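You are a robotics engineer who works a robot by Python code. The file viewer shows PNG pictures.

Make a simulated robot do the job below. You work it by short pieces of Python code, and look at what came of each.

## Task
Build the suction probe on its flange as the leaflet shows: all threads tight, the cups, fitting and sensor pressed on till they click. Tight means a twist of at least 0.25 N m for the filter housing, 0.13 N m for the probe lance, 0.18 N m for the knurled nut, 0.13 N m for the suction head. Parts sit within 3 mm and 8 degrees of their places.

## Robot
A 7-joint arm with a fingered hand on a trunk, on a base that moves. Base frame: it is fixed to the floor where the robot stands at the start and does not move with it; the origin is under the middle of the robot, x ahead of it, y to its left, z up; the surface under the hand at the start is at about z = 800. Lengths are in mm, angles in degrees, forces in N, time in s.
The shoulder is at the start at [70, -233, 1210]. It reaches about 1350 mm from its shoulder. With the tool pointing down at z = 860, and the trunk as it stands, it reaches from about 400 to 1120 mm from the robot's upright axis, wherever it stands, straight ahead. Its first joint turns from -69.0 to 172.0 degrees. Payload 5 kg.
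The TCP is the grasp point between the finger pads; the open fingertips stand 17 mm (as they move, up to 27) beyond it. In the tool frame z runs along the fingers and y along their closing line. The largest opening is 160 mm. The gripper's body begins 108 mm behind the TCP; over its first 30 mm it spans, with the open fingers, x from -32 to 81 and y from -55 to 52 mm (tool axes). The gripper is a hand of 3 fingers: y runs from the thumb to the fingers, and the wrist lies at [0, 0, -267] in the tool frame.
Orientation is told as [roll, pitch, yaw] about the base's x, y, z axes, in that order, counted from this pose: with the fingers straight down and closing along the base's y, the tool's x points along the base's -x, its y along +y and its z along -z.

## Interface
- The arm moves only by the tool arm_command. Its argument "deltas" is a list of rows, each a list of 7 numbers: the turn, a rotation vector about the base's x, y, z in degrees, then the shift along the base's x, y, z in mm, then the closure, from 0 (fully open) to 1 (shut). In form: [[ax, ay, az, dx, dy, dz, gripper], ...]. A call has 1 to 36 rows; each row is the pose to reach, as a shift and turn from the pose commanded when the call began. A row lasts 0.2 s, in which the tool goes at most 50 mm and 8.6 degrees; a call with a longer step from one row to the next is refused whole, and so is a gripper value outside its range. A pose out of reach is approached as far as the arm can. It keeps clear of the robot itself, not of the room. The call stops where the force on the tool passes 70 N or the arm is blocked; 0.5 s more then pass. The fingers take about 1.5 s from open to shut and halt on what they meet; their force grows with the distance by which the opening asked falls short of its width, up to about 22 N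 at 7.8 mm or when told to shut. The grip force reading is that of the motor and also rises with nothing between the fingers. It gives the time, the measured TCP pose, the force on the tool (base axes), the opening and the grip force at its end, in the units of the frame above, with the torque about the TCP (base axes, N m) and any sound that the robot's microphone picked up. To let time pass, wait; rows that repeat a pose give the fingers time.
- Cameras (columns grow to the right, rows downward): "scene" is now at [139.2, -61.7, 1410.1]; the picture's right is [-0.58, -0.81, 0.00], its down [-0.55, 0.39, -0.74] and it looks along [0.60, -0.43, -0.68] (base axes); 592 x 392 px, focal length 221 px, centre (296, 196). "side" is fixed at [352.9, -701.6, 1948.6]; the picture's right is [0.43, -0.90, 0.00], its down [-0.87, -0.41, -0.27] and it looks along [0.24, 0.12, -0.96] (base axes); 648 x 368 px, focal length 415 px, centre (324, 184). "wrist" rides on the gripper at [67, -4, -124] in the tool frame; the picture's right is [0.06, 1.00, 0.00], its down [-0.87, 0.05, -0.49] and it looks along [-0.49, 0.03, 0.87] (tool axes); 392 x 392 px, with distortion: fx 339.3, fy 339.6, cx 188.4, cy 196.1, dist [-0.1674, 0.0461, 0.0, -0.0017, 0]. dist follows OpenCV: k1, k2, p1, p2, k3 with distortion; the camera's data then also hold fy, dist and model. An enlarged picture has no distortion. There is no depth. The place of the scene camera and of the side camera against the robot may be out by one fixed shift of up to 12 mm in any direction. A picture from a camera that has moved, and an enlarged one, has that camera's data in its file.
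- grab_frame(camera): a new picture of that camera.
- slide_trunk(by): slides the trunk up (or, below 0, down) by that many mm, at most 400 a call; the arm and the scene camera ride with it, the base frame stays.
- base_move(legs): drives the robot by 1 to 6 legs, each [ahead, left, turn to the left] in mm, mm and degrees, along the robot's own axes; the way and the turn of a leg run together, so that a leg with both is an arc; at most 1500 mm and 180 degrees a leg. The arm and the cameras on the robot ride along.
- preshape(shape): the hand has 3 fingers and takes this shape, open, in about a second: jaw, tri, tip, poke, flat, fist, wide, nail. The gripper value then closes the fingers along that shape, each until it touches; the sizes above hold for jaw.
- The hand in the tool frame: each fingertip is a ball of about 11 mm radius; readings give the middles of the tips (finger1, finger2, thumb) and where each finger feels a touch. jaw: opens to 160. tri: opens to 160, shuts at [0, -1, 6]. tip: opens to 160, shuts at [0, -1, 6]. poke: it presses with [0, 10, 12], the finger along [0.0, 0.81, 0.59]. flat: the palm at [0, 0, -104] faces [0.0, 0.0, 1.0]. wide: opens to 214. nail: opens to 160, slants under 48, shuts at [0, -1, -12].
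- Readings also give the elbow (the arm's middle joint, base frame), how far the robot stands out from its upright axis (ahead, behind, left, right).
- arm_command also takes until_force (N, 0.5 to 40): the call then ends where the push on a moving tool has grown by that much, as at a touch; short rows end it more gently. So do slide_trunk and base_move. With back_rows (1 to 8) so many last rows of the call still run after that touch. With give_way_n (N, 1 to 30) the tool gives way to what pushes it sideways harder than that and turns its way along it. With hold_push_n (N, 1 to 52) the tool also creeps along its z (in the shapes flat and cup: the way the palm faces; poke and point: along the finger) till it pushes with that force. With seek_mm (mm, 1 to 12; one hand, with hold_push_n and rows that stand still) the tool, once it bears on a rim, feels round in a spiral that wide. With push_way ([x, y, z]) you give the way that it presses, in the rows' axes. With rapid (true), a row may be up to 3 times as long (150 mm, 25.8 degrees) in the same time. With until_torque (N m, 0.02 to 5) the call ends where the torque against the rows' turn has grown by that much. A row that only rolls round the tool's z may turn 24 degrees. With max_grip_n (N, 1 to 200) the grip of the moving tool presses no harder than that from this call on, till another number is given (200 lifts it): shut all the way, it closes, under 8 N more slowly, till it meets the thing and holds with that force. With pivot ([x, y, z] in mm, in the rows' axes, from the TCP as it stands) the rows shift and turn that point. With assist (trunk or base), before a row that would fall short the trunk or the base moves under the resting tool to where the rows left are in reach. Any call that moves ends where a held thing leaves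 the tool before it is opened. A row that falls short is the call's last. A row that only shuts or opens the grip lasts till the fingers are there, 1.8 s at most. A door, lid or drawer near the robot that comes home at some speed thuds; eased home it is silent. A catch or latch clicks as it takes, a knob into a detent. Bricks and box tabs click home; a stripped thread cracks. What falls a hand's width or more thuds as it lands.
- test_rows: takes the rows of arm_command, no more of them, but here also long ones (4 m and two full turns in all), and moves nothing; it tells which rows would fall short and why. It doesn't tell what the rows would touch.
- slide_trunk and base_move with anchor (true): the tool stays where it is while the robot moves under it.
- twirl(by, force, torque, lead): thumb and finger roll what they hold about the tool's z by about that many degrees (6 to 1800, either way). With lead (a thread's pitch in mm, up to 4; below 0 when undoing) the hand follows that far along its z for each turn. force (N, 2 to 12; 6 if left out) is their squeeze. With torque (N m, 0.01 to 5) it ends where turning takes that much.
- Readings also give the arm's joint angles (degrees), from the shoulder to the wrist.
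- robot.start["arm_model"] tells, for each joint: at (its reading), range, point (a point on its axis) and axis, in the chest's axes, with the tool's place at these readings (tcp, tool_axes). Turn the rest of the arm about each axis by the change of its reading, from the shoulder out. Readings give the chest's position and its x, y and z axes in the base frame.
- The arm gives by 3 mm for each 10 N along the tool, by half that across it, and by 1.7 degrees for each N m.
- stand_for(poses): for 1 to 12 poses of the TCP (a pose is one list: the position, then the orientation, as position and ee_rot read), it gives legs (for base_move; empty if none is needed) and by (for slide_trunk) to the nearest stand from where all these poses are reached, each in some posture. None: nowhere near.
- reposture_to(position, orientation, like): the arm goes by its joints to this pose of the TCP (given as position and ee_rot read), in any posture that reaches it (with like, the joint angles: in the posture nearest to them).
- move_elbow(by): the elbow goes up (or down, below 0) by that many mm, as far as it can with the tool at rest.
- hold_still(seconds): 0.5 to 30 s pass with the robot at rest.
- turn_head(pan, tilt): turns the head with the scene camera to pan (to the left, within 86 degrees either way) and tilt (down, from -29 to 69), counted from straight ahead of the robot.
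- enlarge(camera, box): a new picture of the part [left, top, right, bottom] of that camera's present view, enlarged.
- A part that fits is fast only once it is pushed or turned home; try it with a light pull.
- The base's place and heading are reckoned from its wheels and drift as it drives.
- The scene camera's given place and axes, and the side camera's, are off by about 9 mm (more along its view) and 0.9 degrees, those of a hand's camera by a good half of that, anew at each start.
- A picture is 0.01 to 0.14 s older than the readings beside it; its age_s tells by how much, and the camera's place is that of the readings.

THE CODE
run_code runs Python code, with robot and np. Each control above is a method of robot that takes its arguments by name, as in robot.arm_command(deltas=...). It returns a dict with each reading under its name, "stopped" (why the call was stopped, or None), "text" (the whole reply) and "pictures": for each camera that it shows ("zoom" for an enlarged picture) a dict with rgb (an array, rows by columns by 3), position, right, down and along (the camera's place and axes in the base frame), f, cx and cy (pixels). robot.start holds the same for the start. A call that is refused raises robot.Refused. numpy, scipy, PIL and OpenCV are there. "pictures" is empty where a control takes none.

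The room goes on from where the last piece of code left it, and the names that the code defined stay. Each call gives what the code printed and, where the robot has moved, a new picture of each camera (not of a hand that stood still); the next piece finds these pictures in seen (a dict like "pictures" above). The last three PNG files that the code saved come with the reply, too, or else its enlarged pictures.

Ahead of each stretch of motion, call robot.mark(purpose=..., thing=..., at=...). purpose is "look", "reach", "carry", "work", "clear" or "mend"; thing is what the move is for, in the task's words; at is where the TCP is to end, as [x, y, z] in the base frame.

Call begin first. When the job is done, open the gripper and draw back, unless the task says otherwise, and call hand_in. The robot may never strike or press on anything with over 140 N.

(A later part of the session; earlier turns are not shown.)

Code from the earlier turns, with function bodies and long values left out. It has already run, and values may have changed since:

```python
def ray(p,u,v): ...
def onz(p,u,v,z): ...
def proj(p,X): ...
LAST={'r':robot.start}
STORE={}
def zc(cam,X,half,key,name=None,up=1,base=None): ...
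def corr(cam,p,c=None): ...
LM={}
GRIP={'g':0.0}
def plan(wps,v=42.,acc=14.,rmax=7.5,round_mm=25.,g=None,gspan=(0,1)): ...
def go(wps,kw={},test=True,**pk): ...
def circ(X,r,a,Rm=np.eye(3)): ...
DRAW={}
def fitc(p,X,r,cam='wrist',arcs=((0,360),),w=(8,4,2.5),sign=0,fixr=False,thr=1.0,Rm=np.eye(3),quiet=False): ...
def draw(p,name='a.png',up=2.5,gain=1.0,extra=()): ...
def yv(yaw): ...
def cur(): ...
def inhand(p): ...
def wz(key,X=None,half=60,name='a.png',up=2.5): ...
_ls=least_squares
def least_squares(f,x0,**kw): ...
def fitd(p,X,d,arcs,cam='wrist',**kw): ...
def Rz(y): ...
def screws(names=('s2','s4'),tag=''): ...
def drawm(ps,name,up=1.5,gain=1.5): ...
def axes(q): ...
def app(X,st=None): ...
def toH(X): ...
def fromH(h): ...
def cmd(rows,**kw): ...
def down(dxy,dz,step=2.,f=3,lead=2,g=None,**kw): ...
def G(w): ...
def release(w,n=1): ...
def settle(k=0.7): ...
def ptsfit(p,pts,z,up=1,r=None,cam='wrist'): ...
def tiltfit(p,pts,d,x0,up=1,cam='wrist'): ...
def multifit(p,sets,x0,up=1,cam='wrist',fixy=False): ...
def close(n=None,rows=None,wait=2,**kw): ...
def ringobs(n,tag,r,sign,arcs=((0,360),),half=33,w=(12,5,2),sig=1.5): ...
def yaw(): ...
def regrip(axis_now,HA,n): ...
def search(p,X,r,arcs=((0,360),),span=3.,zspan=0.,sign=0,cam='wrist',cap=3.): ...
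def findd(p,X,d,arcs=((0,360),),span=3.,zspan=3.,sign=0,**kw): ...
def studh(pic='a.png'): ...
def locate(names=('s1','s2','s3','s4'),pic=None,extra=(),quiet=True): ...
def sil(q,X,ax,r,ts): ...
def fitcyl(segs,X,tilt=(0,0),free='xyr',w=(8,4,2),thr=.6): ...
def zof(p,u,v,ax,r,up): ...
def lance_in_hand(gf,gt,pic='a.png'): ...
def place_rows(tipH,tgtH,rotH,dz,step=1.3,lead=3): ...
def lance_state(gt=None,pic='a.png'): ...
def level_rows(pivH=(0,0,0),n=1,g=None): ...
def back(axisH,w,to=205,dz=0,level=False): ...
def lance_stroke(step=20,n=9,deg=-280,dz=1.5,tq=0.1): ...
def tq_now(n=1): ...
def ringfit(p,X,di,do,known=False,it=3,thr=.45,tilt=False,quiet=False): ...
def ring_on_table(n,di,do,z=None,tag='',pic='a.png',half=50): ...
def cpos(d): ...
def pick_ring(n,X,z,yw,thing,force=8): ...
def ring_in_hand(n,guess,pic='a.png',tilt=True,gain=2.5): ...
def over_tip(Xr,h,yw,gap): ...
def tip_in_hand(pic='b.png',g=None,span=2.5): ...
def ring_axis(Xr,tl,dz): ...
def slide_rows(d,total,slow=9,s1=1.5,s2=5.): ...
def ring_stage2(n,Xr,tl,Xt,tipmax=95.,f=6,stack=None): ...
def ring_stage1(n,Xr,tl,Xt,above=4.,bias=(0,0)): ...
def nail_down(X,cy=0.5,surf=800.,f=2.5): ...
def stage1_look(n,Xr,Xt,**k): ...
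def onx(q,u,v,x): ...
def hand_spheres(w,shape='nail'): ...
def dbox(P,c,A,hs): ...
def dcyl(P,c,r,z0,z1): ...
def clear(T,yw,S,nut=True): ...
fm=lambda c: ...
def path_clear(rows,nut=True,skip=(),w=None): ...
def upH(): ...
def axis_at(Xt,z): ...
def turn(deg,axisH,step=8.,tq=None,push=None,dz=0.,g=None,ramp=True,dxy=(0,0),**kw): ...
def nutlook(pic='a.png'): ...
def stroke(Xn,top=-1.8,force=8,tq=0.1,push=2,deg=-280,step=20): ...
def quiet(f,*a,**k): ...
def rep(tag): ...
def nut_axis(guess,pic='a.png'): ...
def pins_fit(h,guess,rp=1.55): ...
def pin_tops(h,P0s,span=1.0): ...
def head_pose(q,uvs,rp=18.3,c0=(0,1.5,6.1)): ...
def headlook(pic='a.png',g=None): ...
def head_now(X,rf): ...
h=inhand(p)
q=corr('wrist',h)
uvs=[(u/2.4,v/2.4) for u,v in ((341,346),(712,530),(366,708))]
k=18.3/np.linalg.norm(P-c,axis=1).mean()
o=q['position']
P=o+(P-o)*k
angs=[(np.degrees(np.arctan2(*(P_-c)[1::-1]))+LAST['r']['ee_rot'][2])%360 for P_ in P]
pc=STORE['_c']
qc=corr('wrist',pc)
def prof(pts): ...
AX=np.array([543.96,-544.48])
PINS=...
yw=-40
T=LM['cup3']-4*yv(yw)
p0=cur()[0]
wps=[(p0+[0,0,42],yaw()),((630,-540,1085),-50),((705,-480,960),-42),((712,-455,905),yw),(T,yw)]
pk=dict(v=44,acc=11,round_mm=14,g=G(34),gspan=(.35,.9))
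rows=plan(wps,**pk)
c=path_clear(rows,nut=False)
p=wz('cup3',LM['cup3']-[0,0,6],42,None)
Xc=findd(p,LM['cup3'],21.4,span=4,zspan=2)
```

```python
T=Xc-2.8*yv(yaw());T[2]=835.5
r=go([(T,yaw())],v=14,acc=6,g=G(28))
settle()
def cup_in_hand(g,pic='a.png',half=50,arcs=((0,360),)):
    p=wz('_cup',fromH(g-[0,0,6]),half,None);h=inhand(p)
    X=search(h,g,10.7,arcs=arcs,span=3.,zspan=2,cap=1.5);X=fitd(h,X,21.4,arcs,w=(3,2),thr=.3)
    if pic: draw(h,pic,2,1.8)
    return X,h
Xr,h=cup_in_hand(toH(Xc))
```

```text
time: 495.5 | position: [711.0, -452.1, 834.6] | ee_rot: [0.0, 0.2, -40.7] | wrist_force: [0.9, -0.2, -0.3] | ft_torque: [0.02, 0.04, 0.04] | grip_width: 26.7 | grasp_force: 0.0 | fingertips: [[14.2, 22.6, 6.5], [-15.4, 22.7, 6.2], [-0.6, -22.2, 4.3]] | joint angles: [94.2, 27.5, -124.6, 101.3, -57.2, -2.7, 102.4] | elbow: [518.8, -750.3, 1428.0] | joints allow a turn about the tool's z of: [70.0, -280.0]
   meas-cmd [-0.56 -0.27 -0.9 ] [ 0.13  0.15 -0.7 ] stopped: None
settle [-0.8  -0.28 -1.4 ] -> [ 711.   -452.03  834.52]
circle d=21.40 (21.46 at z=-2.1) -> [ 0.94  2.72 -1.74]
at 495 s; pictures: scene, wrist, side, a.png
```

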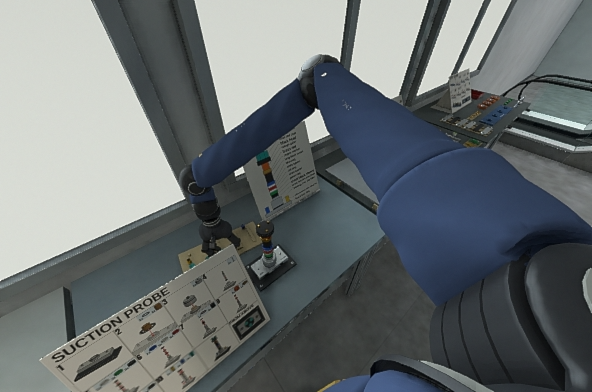

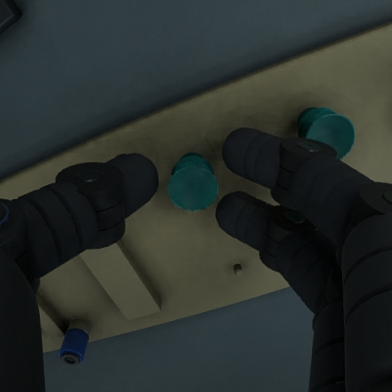

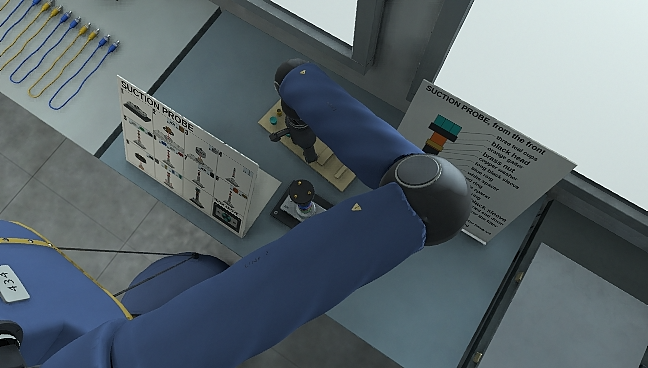

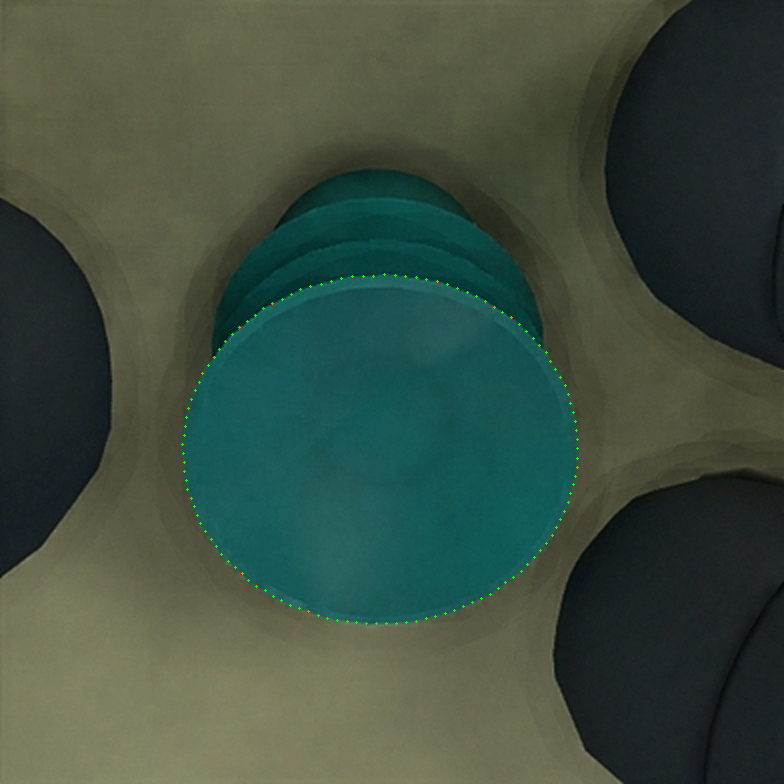

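```python
d=fromH([1.0,0,0])-cur()[0]
r=close(8,[[0,0,0,d[0],d[1],0,GRIP['g']]],wait=3)
Xr,h=cup_in_hand(np.array([0,2.7,-1.7]))
```

```text
time: 497.3 | position: [711.9, -452.5, 833.6] | ee_rot: [-0.1, 0.2, -40.7] | wrist_force: [-0.1, 0.3, 0.3] | mean force: [-0.2, -0.19, -0.26] | ft_torque: [0.04, 0.04, 0.01] | grip_width: 7.7 | grasp_force: 8.3 | fingertips: [[14.1, 15.1, 6.0], [-15.8, 14.1, 6.3], [0.6, -16.5, 4.8]] | touch: [[9.4, 10.5, 6.3], [-8.2, 7.2, 6.6], [1.0, -7.3, 3.0]] | joint angles: [94.2, 27.6, -124.6, 101.2, -57.2, -2.5, 102.3] | elbow: [515.7, -753.2, 1431.1] | joints allow a turn about the tool's z of: [70.0, -280.0]
   meas-cmd [ 0.13  0.17 -0.92] [ 0.05  0.22 -0.7 ] stopped: None
circle d=21.40 (21.34 at z=-1.7) -> [-0.51  3.54 -2.07]
at 497 s; pictures: scene, wrist, side, a.png
```

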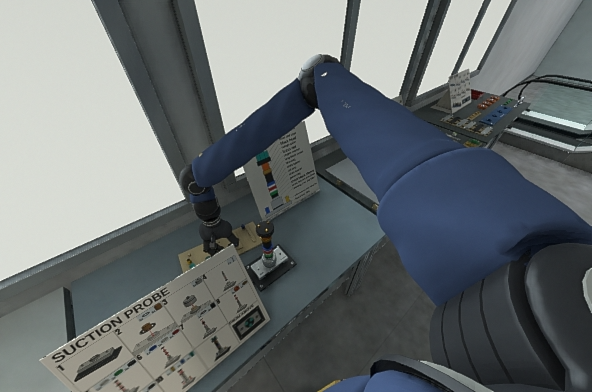

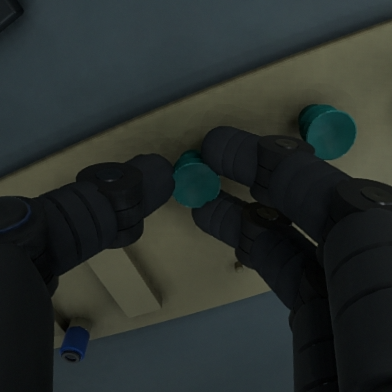

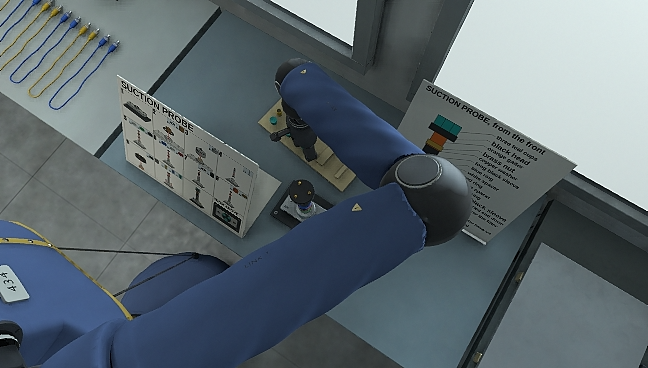

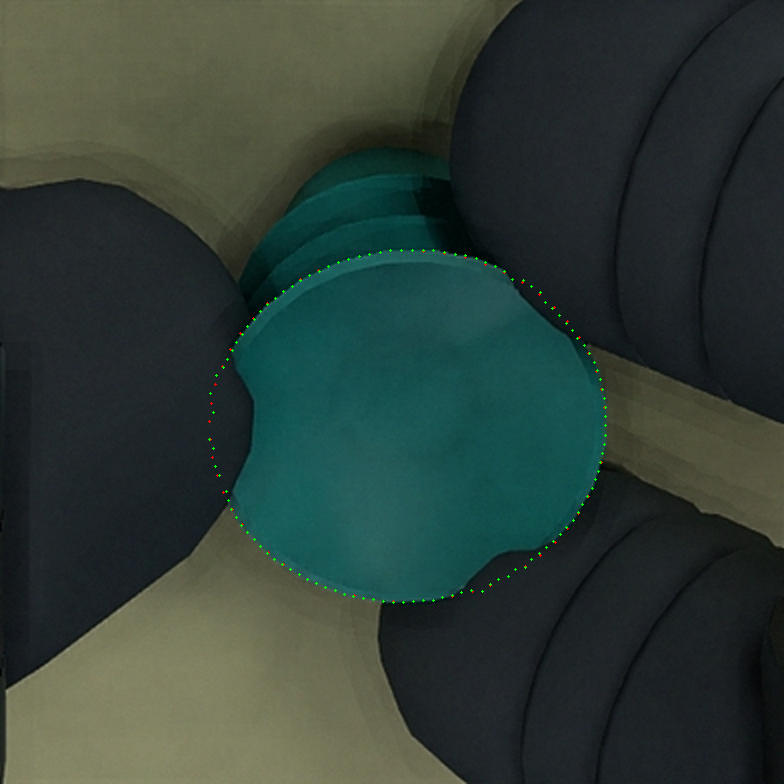

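```python
CH=24.5
def over_pin(P,Xr,hh,yw,gap):
    T=P-Rz(yw)@np.array([Xr[0],Xr[1],0]);T[2]=P[2]+gap-Xr[2]+hh;return T
T=over_pin(PINS['C'],Xr,CH,yaw(),14);p0=cur()[0];yw=yaw()
robot.mark(purpose='carry',thing='teal cup',at=(T-[0,0,22]).tolist())
r=cmd([[0,0,0,0,0,z,1.0] for z in (3,8,15)],until_force=6)
if not r['stopped']:
    r=go([(p0+[0,0,70],yw),((670,-510,1060),yw),((610,-552,1112),yw),(T+[8,1,18],yw),(T,yw)],v=44,acc=11,round_mm=14)
    settle()
    Xr,h=cup_in_hand(Xr,pic=None);DRAW.clear()
    p=wz('_w',fromH([0,3,-35]),75,None);h=inhand(p);draw(h,'a.png',2.5,2.)
```

```text
time: 498.5 | position: [710.5, -453.7, 848.7] | ee_rot: [0.0, 0.2, -40.7] | wrist_force: [1.0, 1.3, 0.0] | ft_torque: [-0.03, 0.02, 0.03] | grip_width: 7.8 | grasp_force: 8.0 | fingertips: [[14.1, 15.1, 6.0], [-15.1, 12.6, 6.3], [0.6, -16.5, 4.8]] | touch: [[8.6, 9.2, 5.7], [-7.3, 8.8, 6.4], [1.3, -7.0, 3.8]] | joint angles: [95.1, 28.1, -124.0, 102.1, -58.1, -2.1, 102.7] | elbow: [513.8, -754.9, 1442.7] | joints allow a turn about the tool's z of: [70.0, -280.0]
   meas-cmd [-1.27 -1.03 -0.82] [ 0.13  0.15 -0.7 ] stopped: None
time: 501.2 | position: [544.6, -565.6, 1094.4] | ee_rot: [0.0, 0.1, -40.7] | wrist_force: [1.0, -0.3, 0.2] | ft_torque: [-0.01, 0.03, 0.01] | grip_width: 7.8 | grasp_force: 8.0 | fingertips: [[14.1, 15.1, 6.0], [-15.1, 12.6, 6.3], [0.6, -16.5, 4.8]] | touch: [[8.9, 9.9, 6.1], [-8.8, 7.8, 5.8], [1.0, -7.1, 4.6]] | joint angles: [118.6, 50.9, -121.3, 131.2, -72.3, 7.6, 107.0] | elbow: [316.2, -898.5, 1580.2] | joints allow a turn about the tool's z of: [60.0, -280.0]
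   meas-cmd [-0.75 -0.08  1.23] [ 0.06  0.08 -0.7 ] stopped: None
settle [-0.28 -0.61  1.05] -> [ 545.15 -565.95 1093.91]
circle d=21.40 (21.50 at z=-4.1) -> [ 0.01  3.58 -3.47]
at 501 s; pictures: scene, wrist, side, a.png
```

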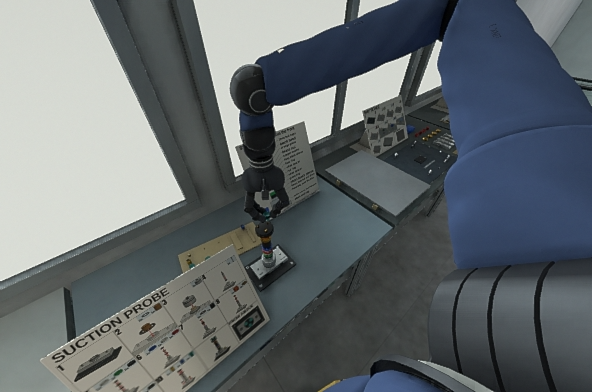

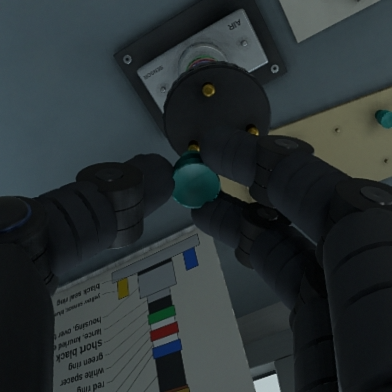

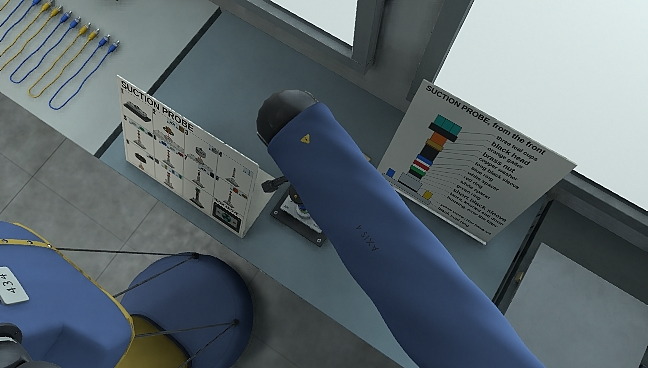

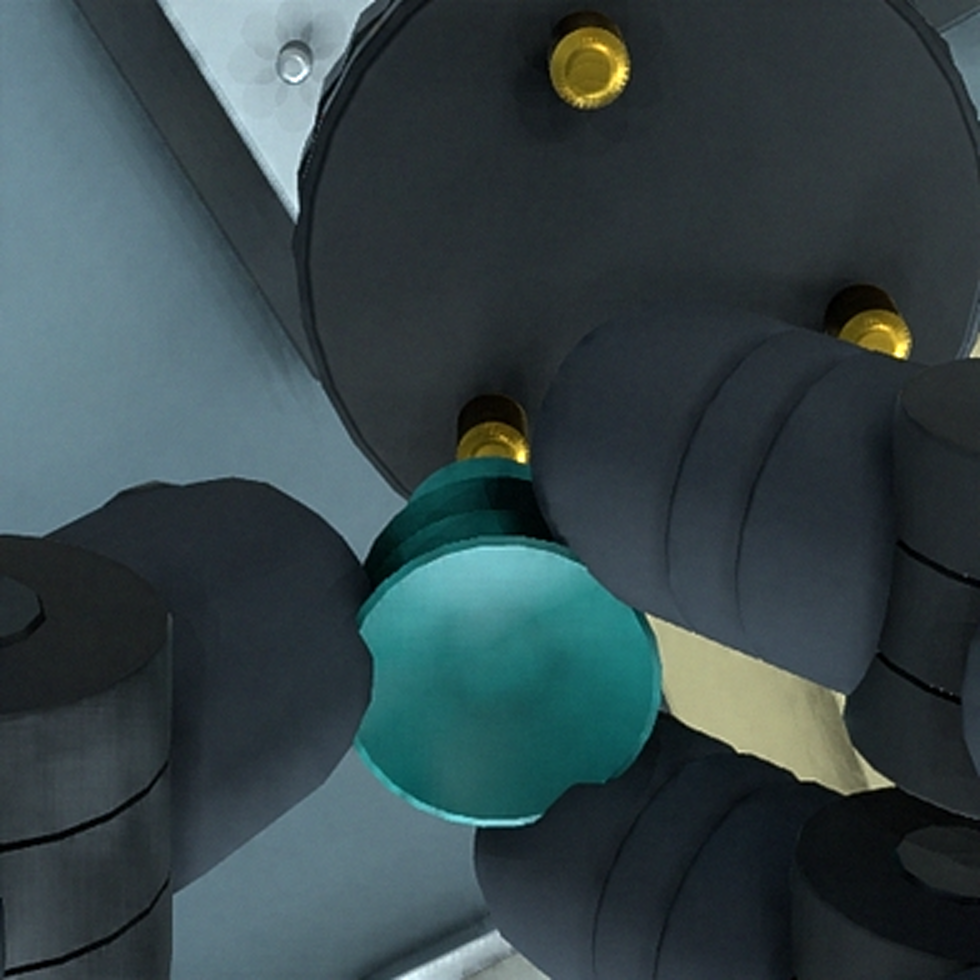

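```python
q=corr('wrist',h)
def pins_pose(q,obs,yw=None,z0=-41.):
    """head's pose from pin tops; obs: name->uv.  level assumed"""
    yw=LAST['r']['ee_rot'][2] if yw is None else yw
    A=Rz(-yw);up=upH()
    def pos(x,k):
        v=A@(PINS[k]-np.r_[AX,1052.6]);v=Rz(x[3])@v;v[2]=-(v[:2]@up[:2]);return x[:3]+v
    f=lambda x:np.r_[np.ravel([proj(q,pos(x,k))[0]-uv for k,uv in obs.items()]),x[3]*0.5,(x[2]-z0)*0.3]
    s=_ls(f,np.array([0,0,z0,0.]));print('pins res',np.round(s.fun,2),'rot',s.x[3])
    return {k:pos(s.x,k) for k in PINS}
z0=1052.6-cur()[0][2]
PH=pins_pose(q,{'B':np.array([589,68])/2.5,'A':np.array([875,343])/2.5,'C':np.array([494,457])/2.5},z0=z0);print(PH)
p2=wz('_w2',fromH([0,3,-20]),40,None);h2=inhand(p2)
Xt_=search(h2,Xr,10.7,span=2,zspan=2,cap=1.5);Xt_=fitd(h2,Xt_,21.4,((-30,20),(70,100),(160,240),(300,345)),w=(3,2),thr=.3)
DRAW.setdefault(id(h2),[]).append((proj(corr('wrist',h2),circ(PH['C'],3,np.radians(np.arange(0,360,10.)),np.eye(3))),[]))
for dz,d_ in ((24.2,13.8),(12.8,19.6),(8,18.9)):
    DRAW[id(h2)].append((proj(corr('wrist',h2),circ(Xt_-[0,0,dz],d_/2,np.radians(np.arange(120,240,6.)),np.eye(3))),[]))
draw(h2,'a.png',2.5,2.2)
```

```text
pins res [-0.08 -0.13 -0.08  0.19  0.18 -0.05  0.2   0.04] rot 0.40352452070727857
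{'A': array([-12.7 ,  33.07, -41.21]), 'B': array([-32.52,   8.33, -41.17]), 'C': array([ -1.17,   3.56, -41.14])}
circle d=21.40 (21.42 at z=-3.5) -> [-0.03  3.6  -3.36]
at 501 s; pictures: a.png
```

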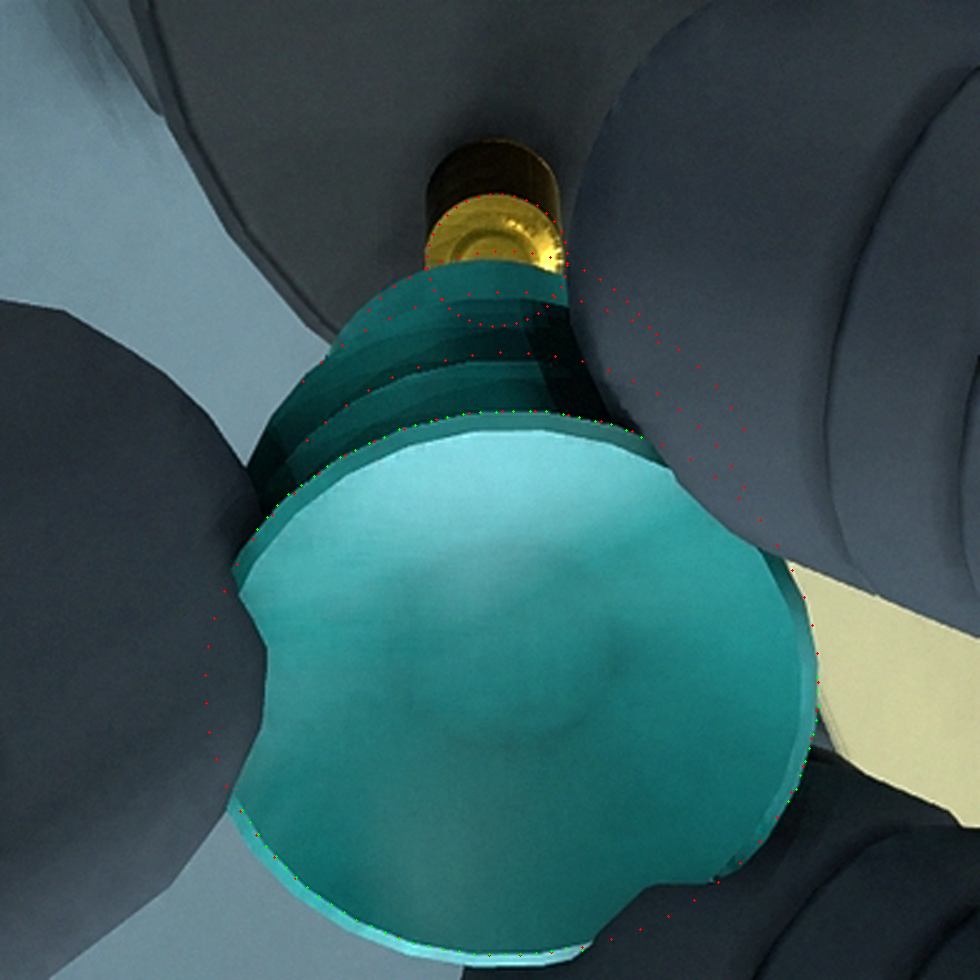

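```python
def body_fit(h,sets,X0,prior=0.02):
    """sets: list of (depth under the top, diameter, [uv...]); returns top centre, tilt"""
    q=corr('wrist',h);o=q['position']
    def f(x):
        n=np.array([x[3],x[4],1.]);n/=np.linalg.norm(n);out=[]
        for dz,d_,pts in sets:
            c=x[:3]-n*dz
            for uv in pts:
                D=ray(q,*uv)[1];P=o+D*((c-o)@n)/(D@n);out.append(np.linalg.norm(P-c)-d_/2)
        return np.r_[out,x[3:]*prior]
    s=_ls(f,np.r_[X0,0,0]);print('top',s.x[:3],'tilt deg',np.degrees(s.x[3:]),'res',np.abs(s.fun).max());return s.x[:3],np.degrees(s.x[3:])
sc=lambda pts,k=2.5:[(u/k,v/k) for u,v in pts]
Xr,tl=body_fit(h2,[(0,21.4,sc([(520,411),(380,440),(270,520),(818,670),(797,570),(792,800),(510,967),(350,928),(250,845)])),(24.2,13.8,sc([(495,261),(420,274),(350,325),(560,272)]))],Xr)
print('bottom',ring_axis(Xr,tl,-24.2))
# the same fit on the cup while it stood on the tray, as a check
hc=inhand(STORE['cup3'])
body_fit(hc,[(0,21.4,sc([(392,240),(205,412),(581,415),(388,594),(260,290),(520,287),(262,540),(520,540)],2.)),(24.2,13.8,sc([(388,177),(340,187),(435,188),(318,202),(458,202)],2.))],[0,3,-42])
```

```text
top [-0.62  3.51 -1.79] tilt deg [-0.95  1.1 ] res 0.09647851610712799
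bottom [ -0.22   3.04 -25.99]
top [ -0.34   3.53 -43.07] tilt deg [-0.38 -0.06] res 0.1651975192291939
at 501 s; pictures: none, as the robot has not moved
```

```python
botH=np.array([-0.3,3.05,-26.])
r=cmd(place_rows(botH,PH['C'],[0.8,0.4,0],13,step=3.3,lead=2))
settle();z0=1052.6-cur()[0][2]
p=wz('_w',fromH([-12,12,-28]),70,None);h=inhand(p);q=corr('wrist',h)
for k in 'AB':
    g=PH[k]-PH['C']+[botH[0],botH[1],z0];print(k,proj(q,g)[0]*2.5)
draw(h,'a.png',2.5,2.)
```

```text
time: 502.4 | position: [544.5, -564.7, 1080.9] | ee_rot: [0.7, 0.7, -40.6] | wrist_force: [0.1, -0.7, 0.0] | ft_torque: [-0.02, -0.01, -0.03] | grip_width: 7.8 | grasp_force: 8.2 | fingertips: [[14.1, 15.1, 6.0], [-15.1, 12.6, 6.3], [0.6, -16.5, 4.8]] | touch: [[8.7, 10.4, 5.4], [-8.4, 8.2, 5.7], [1.0, -7.4, 4.6]] | joint angles: [117.2, 51.4, -121.5, 130.8, -71.4, 6.6, 106.4] | elbow: [315.7, -906.2, 1570.2] | joints allow a turn about the tool's z of: [60.0, -280.0]
   meas-cmd [-0.23  0.7   0.04] [ 0.12  0.29 -0.6 ] stopped: None
settle [-0.29  0.08  0.32] -> [ 544.52 -565.34 1081.08]
A [772.24 521.37]
B [447.96 212.14]
at 502 s; pictures: scene, wrist, side, a.png
```

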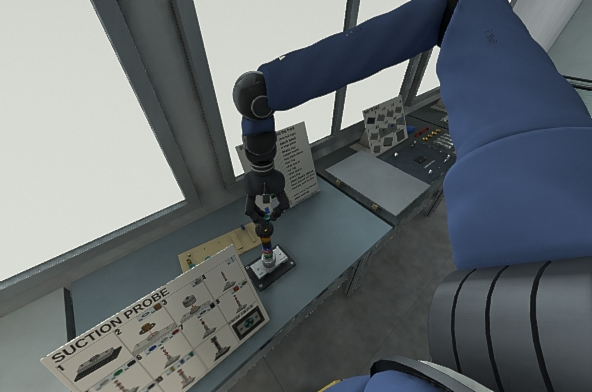

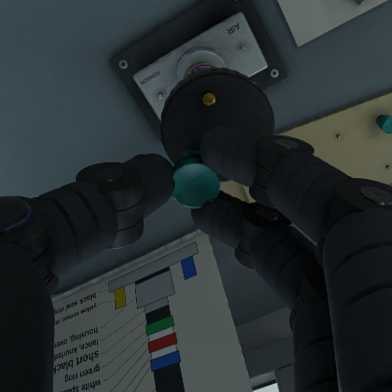

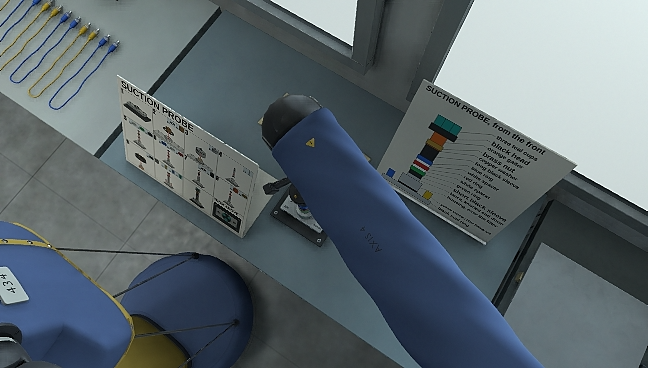

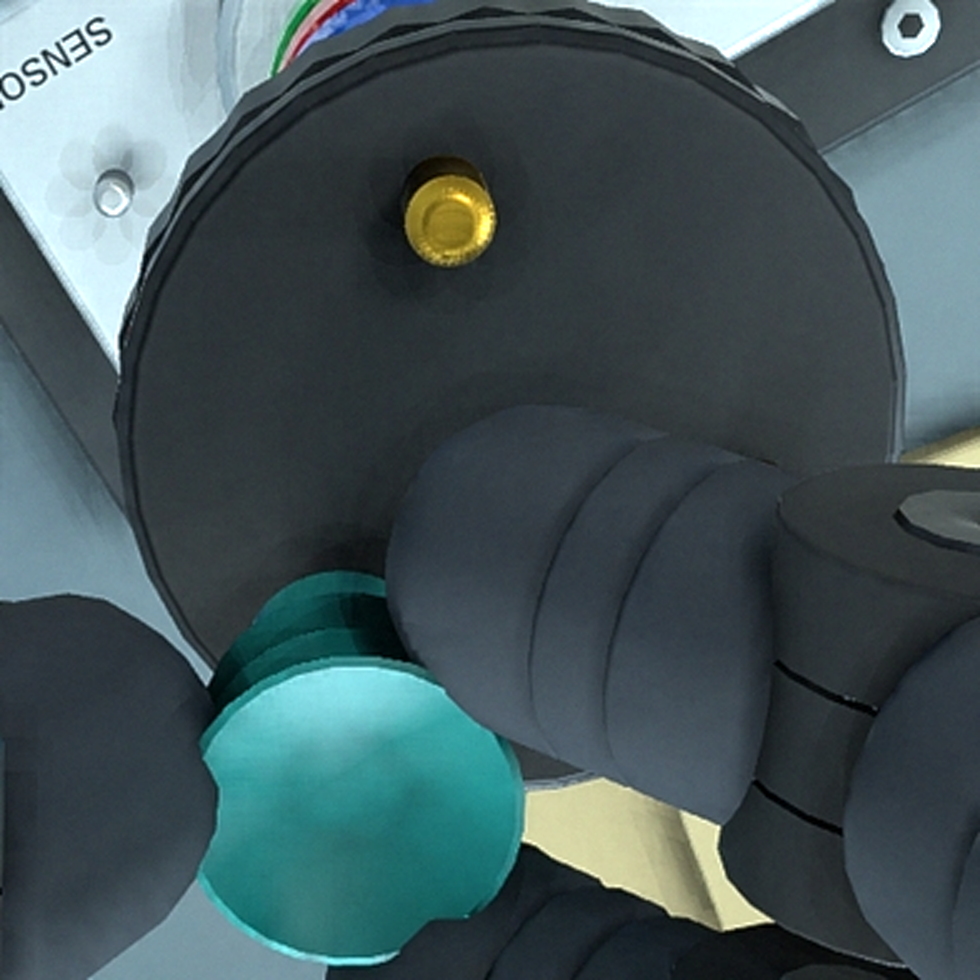

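```python
PH0=PH
def from_one(q,k,uv,PH0,kt,z0,yw0):
    up=upH();v=Rz(yw0-LAST['r']['ee_rot'][2])@(PH0[k]-PH0[kt]);v[2]=-(v[:2]@up[:2])
    return onz(q,*uv,z0+v[2])-v
Pc=from_one(q,'B',np.array([450,223])/2.5,PH0,'C',z0,-40.7);print(Pc,Pc-botH)
d=fromH([Pc[0]-botH[0],Pc[1]-botH[1],0])-cur()[0]
robot.mark(purpose='work',thing='teal cup',at=(cur()[0]-[0,0,11]).tolist())
r=down(d[:2],12,step=1.0,f=4)
settle();print('pin in the cup by',1052.6-cur()[0][2]-botH[2])
p=wz('_w',fromH([-12,12,-22]),70,None);h=inhand(p);draw(h,'a.png',2.5,2.)
```

```text
[  0.47   3.23 -28.48] [ 0.77  0.18 -2.48]
time: 504.1 | position: [545.3, -566.4, 1077.8] | ee_rot: [0.6, 0.8, -40.7] | wrist_force: [-1.7, 0.2, 1.8] | ft_torque: [-0.02, 0.0, -0.02] | grip_width: 8.3 | grasp_force: 7.9 | fingertips: [[14.1, 15.1, 6.0], [-14.2, 14.1, 5.9], [0.6, -16.5, 4.8]] | touch: [[8.5, 10.0, 5.9], [-7.7, 7.9, 6.2], [0.3, -6.5, 3.6]] | joint angles: [116.8, 51.4, -121.5, 130.5, -71.3, 6.4, 106.1] | elbow: [320.8, -905.5, 1568.4] | joints allow a turn about the tool's z of: [60.0, -280.0] | stopped in row 6: the force on the tool changed by as much as was asked; the commanded pose now lies on the row's line, as far along as the tool got
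   meas-cmd [ 0.07 -0.7   8.72] [ 0.11  0.43 -0.7 ] stopped: stopped in row 6: the force on the tool changed by as much as was asked; the commanded pose now lies on the row's line, as far along as the tool got
settle [ 0.   -0.29 -0.09] -> [ 545.23 -565.9  1077.73]
pin in the cup by 0.8650532649496654
at 504 s; pictures: scene, wrist, side, a.png
```

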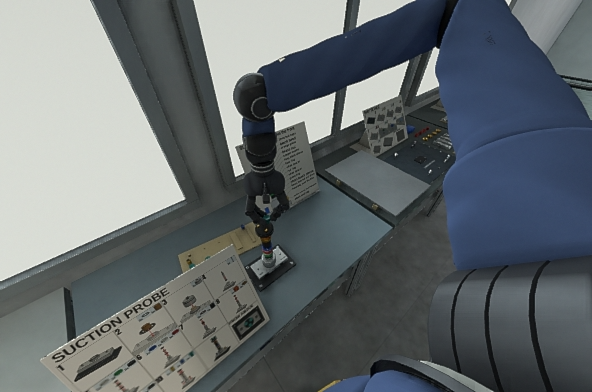

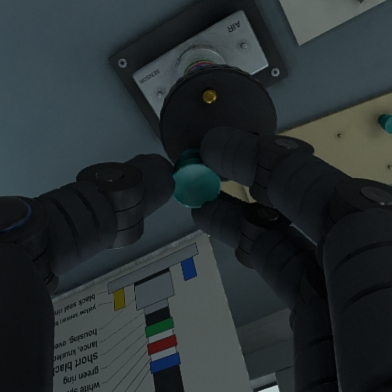

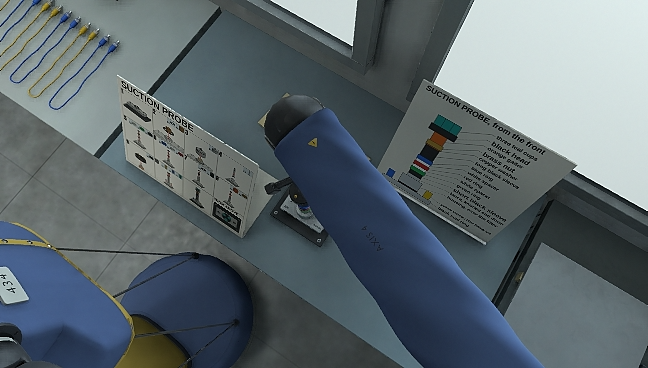

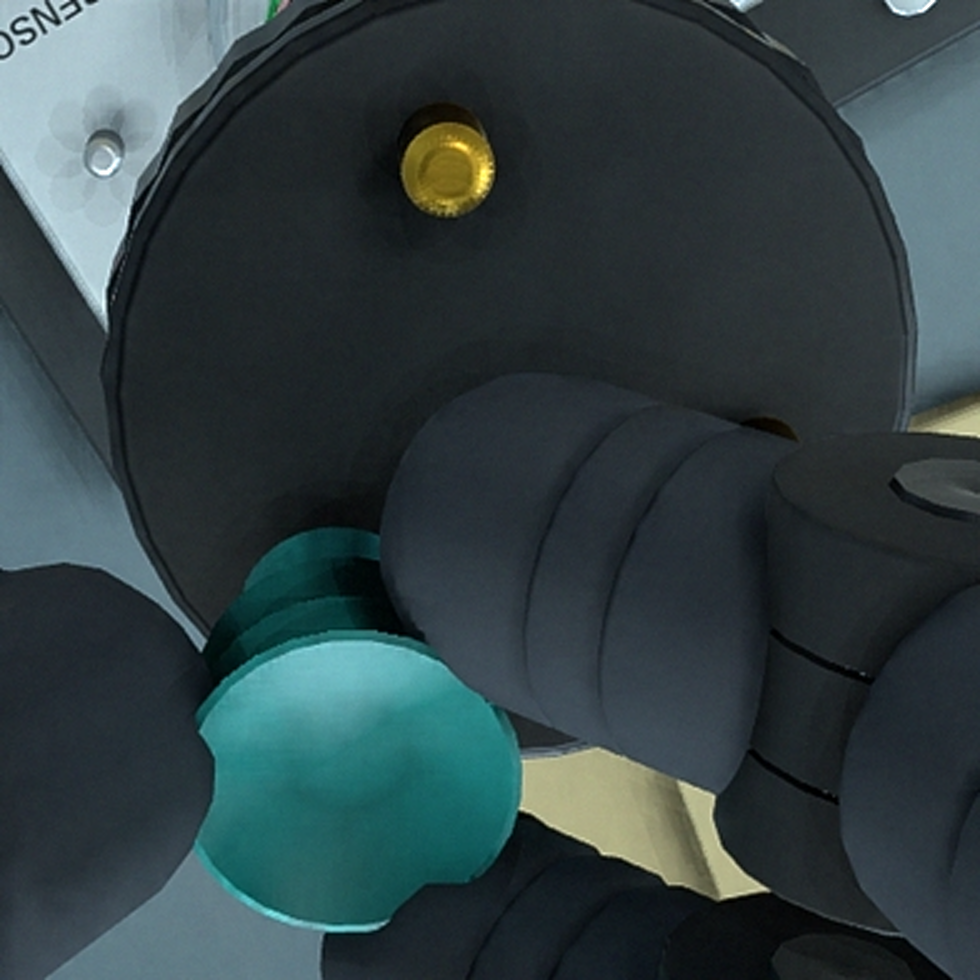

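```python
q=corr('wrist',h);z0=1052.6-cur()[0][2]
Pc=from_one(q,'B',np.array([448,172])/2.5,PH0,'C',z0,-40.7);print('pin',Pc)
p2=wz('_w2',fromH([0,3,-20]),40,None);h2=inhand(p2);draw(h2,'a.png',2.5,2.2)
```

```text
pin [ -1.48   3.15 -25.13]
at 504 s; pictures: a.png
```

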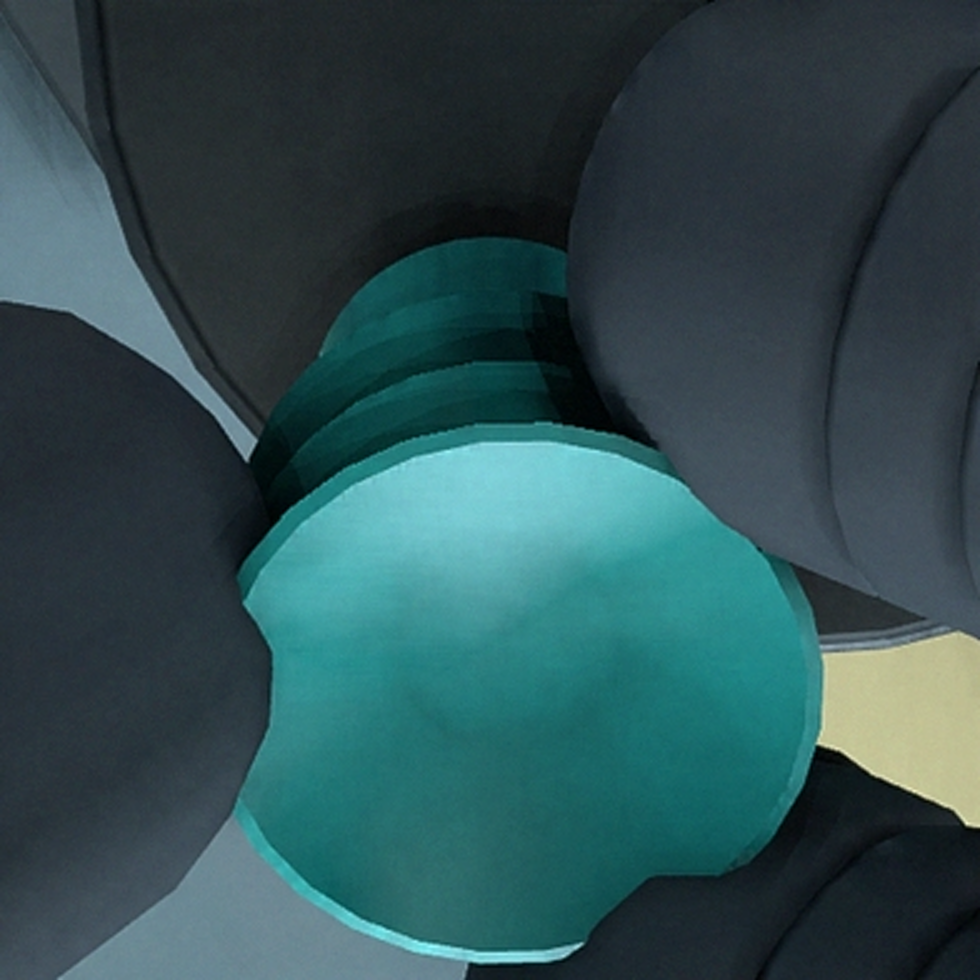

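```python
d=fromH([-1.0,0,0])-cur()[0]
r=down(d[:2],11,step=0.9,f=12,lead=2,max_grip_n=12)
settle();print('pin in the cup by',1052.6-cur()[0][2]-botH[2])
p2=wz('_w2',fromH([0,3,-20]),40,None);h2=inhand(p2);draw(h2,'a.png',2.5,2.2)
```

```text
time: 506.9 | position: [545.0, -566.1, 1068.8] | ee_rot: [0.7, 0.6, -40.5] | wrist_force: [-0.9, -2.1, 11.2] | ft_torque: [-0.02, -0.02, 0.0] | grip_width: 9.1 | grasp_force: 12.3 | fingertips: [[14.9, 14.1, 5.7], [-15.3, 12.7, 6.3], [0.7, -15.4, 4.3]] | touch: [[8.5, 10.6, 5.2], [-8.2, 7.9, 6.4], [0.6, -7.0, 3.9]] | joint angles: [115.9, 51.4, -121.5, 130.4, -71.0, 5.4, 106.0] | elbow: [324.3, -906.7, 1564.2] | joints allow a turn about the tool's z of: [60.0, -280.0] | heard: snap
   meas-cmd [ 0.53 -0.85  2.07] [-0.05 -0.22  0.2 ] stopped: None
settle [ 0.78 -0.59  2.69] -> [ 545.02 -565.66 1068.62]
pin in the cup by 9.983458531338783
at 507 s; pictures: scene, wrist, side, a.png
```

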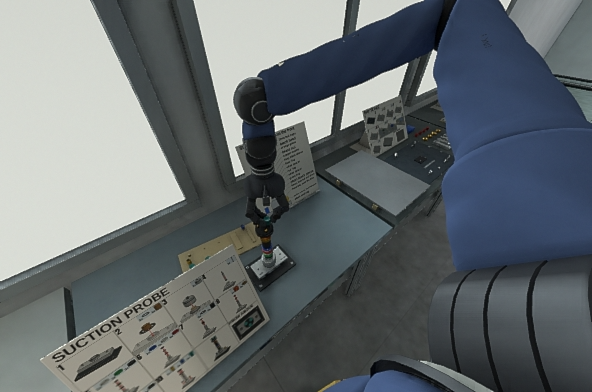

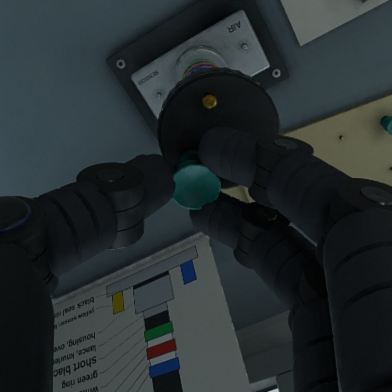

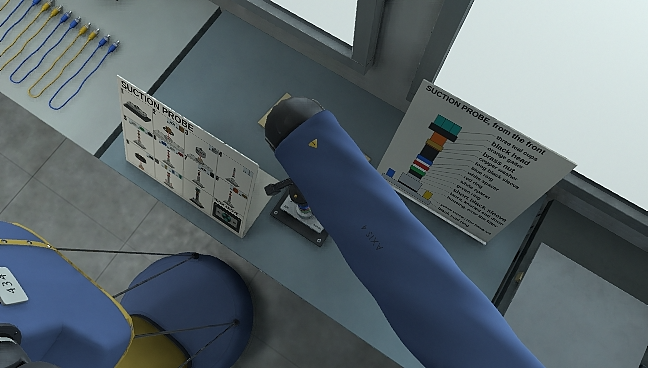

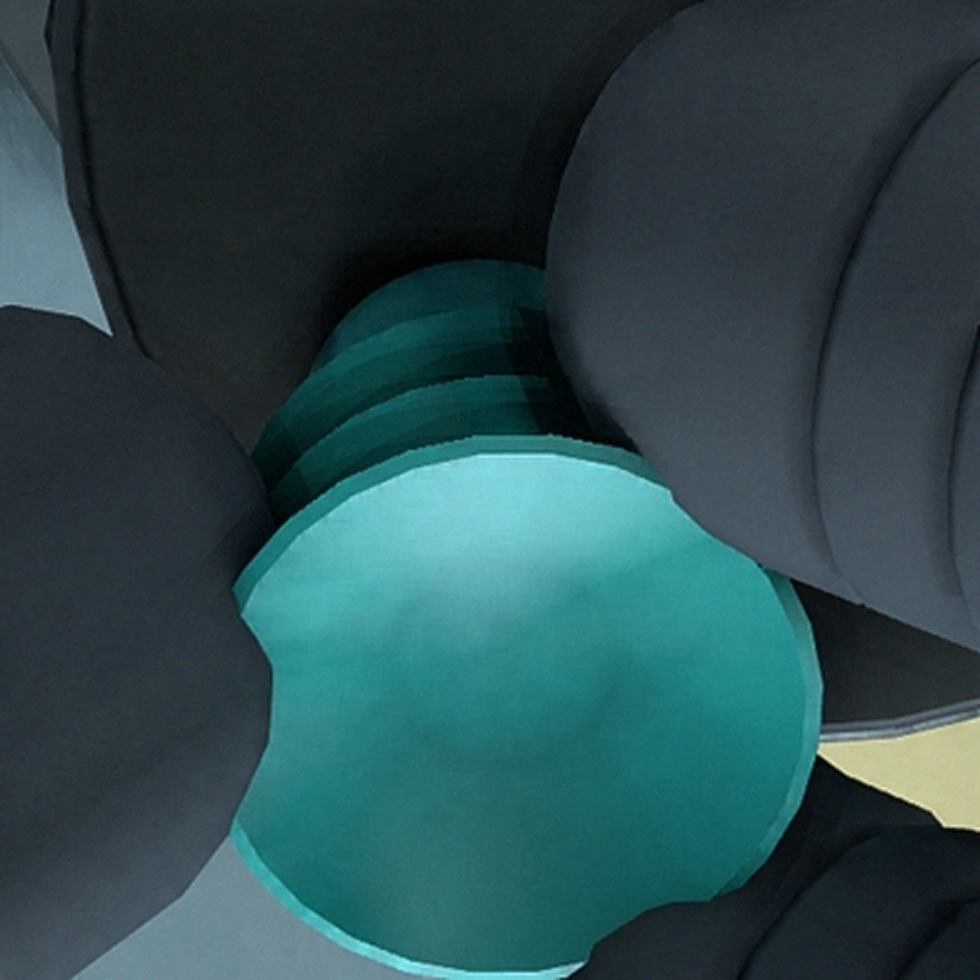

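```python
r=cmd([[0,0,0,0,0,z,1.0] for z in (1.6,3.2,4.4,4.4,4.4)])
```

```text
time: 508.0 | position: [544.8, -564.6, 1070.4] | ee_rot: [0.6, 0.7, -40.5] | wrist_force: [0.0, -0.5, 2.2] | mean force: [-0.7, 0.46, 1.63] | ft_torque: [-0.01, 0.0, 0.0] | grip_width: 8.3 | grasp_force: 12.1 | fingertips: [[14.9, 14.1, 5.7], [-15.3, 12.7, 6.3], [0.7, -15.4, 4.3]] | touch: [[9.2, 10.1, 4.5], [-8.6, 8.1, 5.8], [0.4, -7.1, 4.3]] | joint angles: [116.0, 51.4, -121.4, 130.6, -71.2, 5.5, 106.1] | elbow: [321.1, -905.6, 1562.5] | joints allow a turn about the tool's z of: [60.0, -280.0]
   meas-cmd [-0.22  1.06 -2.62] [-0.07 -0.08  0.2 ] stopped: None
at 508 s; pictures: scene, wrist, side
```

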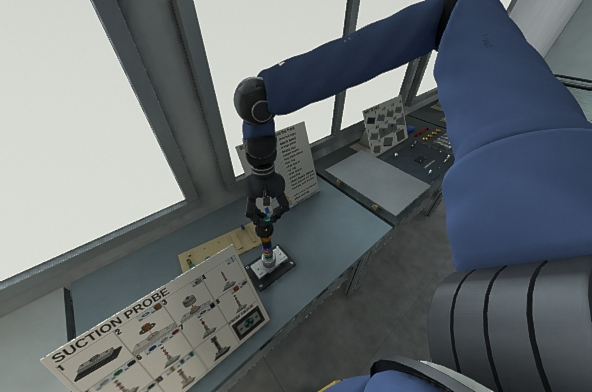

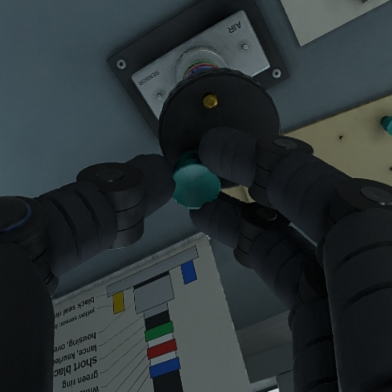

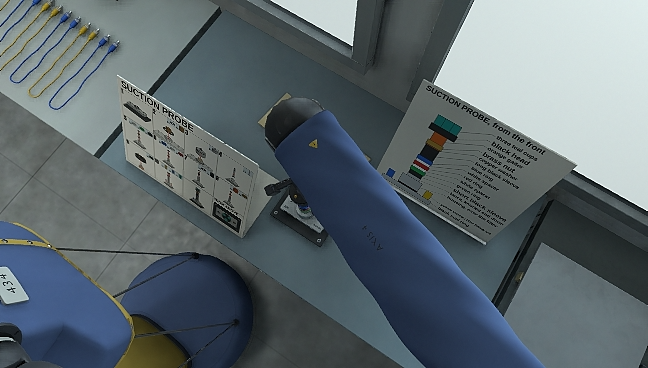

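```python
r=cmd([[0,0,0,0,0,z,1.0] for z in (1.1,2.1,2.1,2.1)])
p=wz('_w',fromH([-12,12,-22]),70,None);h=inhand(p);draw(h,'a.png',2,2.)
```

```text
time: 509.1 | position: [544.7, -564.0, 1070.6] | ee_rot: [0.6, 0.7, -40.5] | wrist_force: [0.3, -1.0, -3.7] | mean force: [-0.27, -0.44, -3.61] | ft_torque: [0.03, 0.03, 0.01] | grip_width: 8.0 | grasp_force: 12.0 | fingertips: [[15.0, 14.6, 4.9], [-14.5, 12.9, 6.7], [0.7, -15.4, 4.3]] | touch: [[8.2, 10.4, 5.1], [-8.9, 7.6, 6.0], [1.4, -5.8, 3.4]] | joint angles: [116.1, 51.4, -121.3, 130.6, -71.3, 5.6, 106.2] | elbow: [319.6, -907.9, 1564.9] | joints allow a turn about the tool's z of: [60.0, -280.0]
   meas-cmd [-0.32  1.66 -4.52] [-0.07 -0.08  0.2 ] stopped: None
at 509 s; pictures: scene, wrist, side, a.png
```

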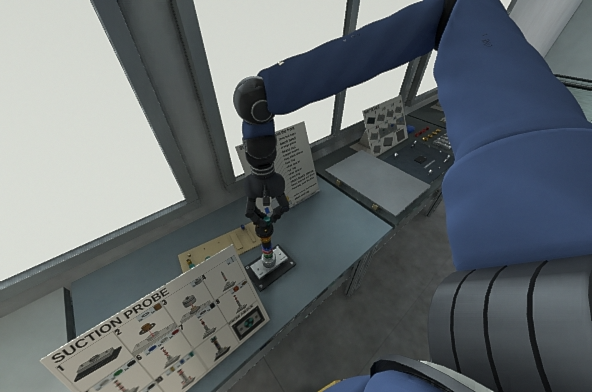

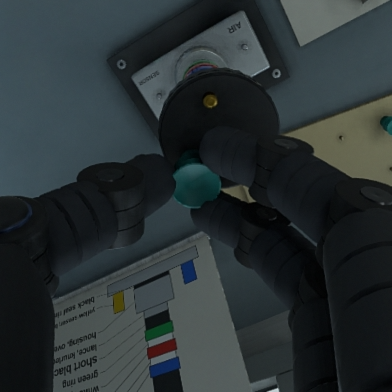

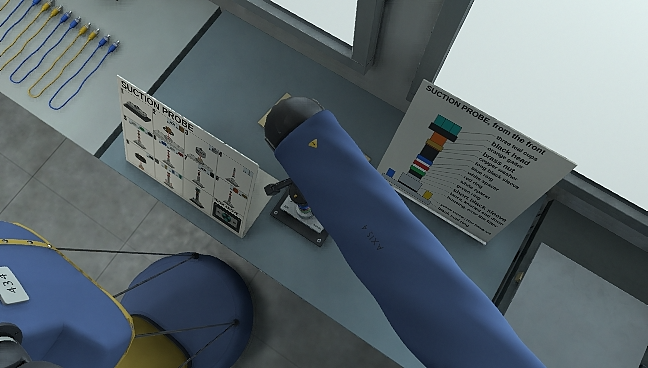

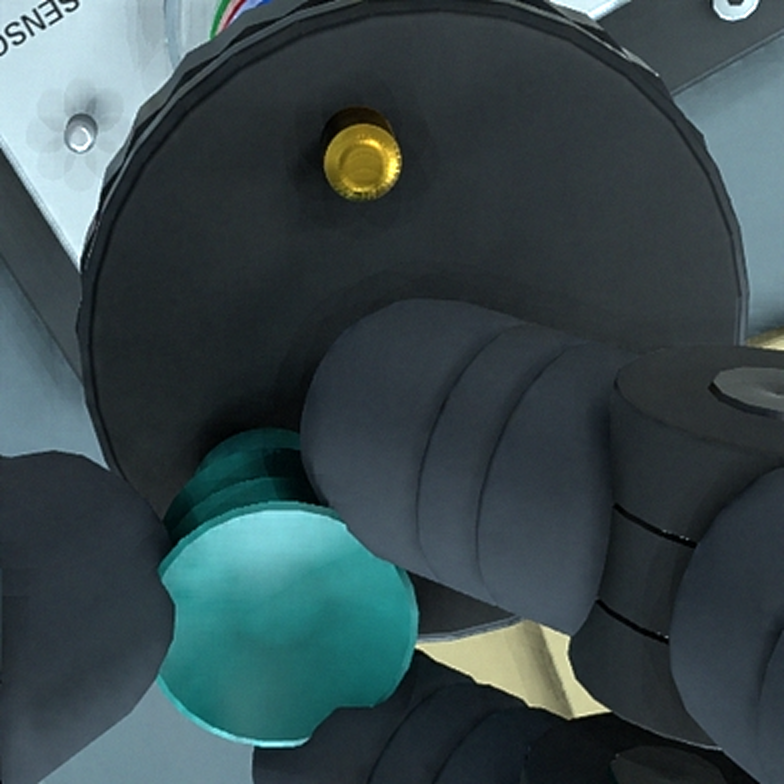

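```python
robot.mark(purpose='clear',thing='teal cup',at=(cur()[0]+[0,0,30]).tolist())
r=cmd(release(30),max_grip_n=8);settle()
Xr,h=cup_in_hand(np.array([-0.6,3.3,-2.5]),pic='b.png');print('cup top z',fromH(Xr))
yw=-30;T=LM['cup2']-2.8*yv(yw);T[2]=868;p0=cur()[0]
wps=[(p0+[0,0,32],yaw()),((630,-550,1100),-38),((715,-440,960),-32),((727,-398,900),yw),(T,yw)]
pk=dict(v=44,acc=11,round_mm=12,g=G(32))
robot.mark(purpose='reach',thing='teal cup',at=T.tolist())
r=go(wps,**pk)
settle()
p=wz('cup2',LM['cup2']-[0,0,6],42,None);Xc=findd(p,LM['cup2'],21.4,span=4,zspan=2);draw(p,'a.png',1.6,1.8)
```

```text
time: 510.8 | position: [544.3, -563.9, 1070.1] | ee_rot: [0.6, 0.7, -40.5] | wrist_force: [0.4, -0.3, 0.2] | mean force: [0.58, -0.32, -0.02] | ft_torque: [0.01, 0.02, -0.01] | grip_width: 29.9 | grasp_force: 0.0 | fingertips: [[14.7, 25.1, 6.2], [-15.4, 26.0, 7.3], [0.0, -26.6, 5.0]] | joint angles: [116.0, 51.4, -121.3, 130.6, -71.2, 5.6, 106.2] | elbow: [320.7, -907.2, 1560.9] | joints allow a turn about the tool's z of: [60.0, -280.0]
   meas-cmd [-0.72  1.76 -0.5 ] [-0.07 -0.08  0.2 ] stopped: None
settle [-0.27  1.58 -0.17] -> [ 544.83 -564.55 1070.48]
circle d=21.40 (21.44 at z=-1.5) -> [-0.2   3.65 -1.25]
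cup top z [ 547.05 -561.63 1069.27]
time: 513.8 | position: [727.6, -396.6, 869.7] | ee_rot: [0.3, 0.1, -29.8] | wrist_force: [-0.5, -0.1, -0.7] | ft_torque: [0.02, -0.01, 0.01] | grip_width: 31.4 | grasp_force: 0.0 | fingertips: [[15.1, 26.2, 5.8], [-14.4, 26.8, 6.9], [-0.6, -28.1, 5.3]] | joint angles: [95.4, 23.2, -121.8, 100.8, -59.7, -0.7, 95.8] | elbow: [539.9, -716.0, 1448.4] | joints allow a turn about the tool's z of: [80.0, -270.0]
   meas-cmd [ 0.21 -2.22  1.7 ] [ 0.31 -0.06  0.2 ] stopped: None
settle [ 0.19 -1.99  1.89] -> [ 727.53 -395.78  869.32]
circle d=21.40 (21.34 at z=832.7) -> [ 728.22 -392.46  832.22]
at 514 s; pictures: scene, wrist, side, b.png, a.png
```

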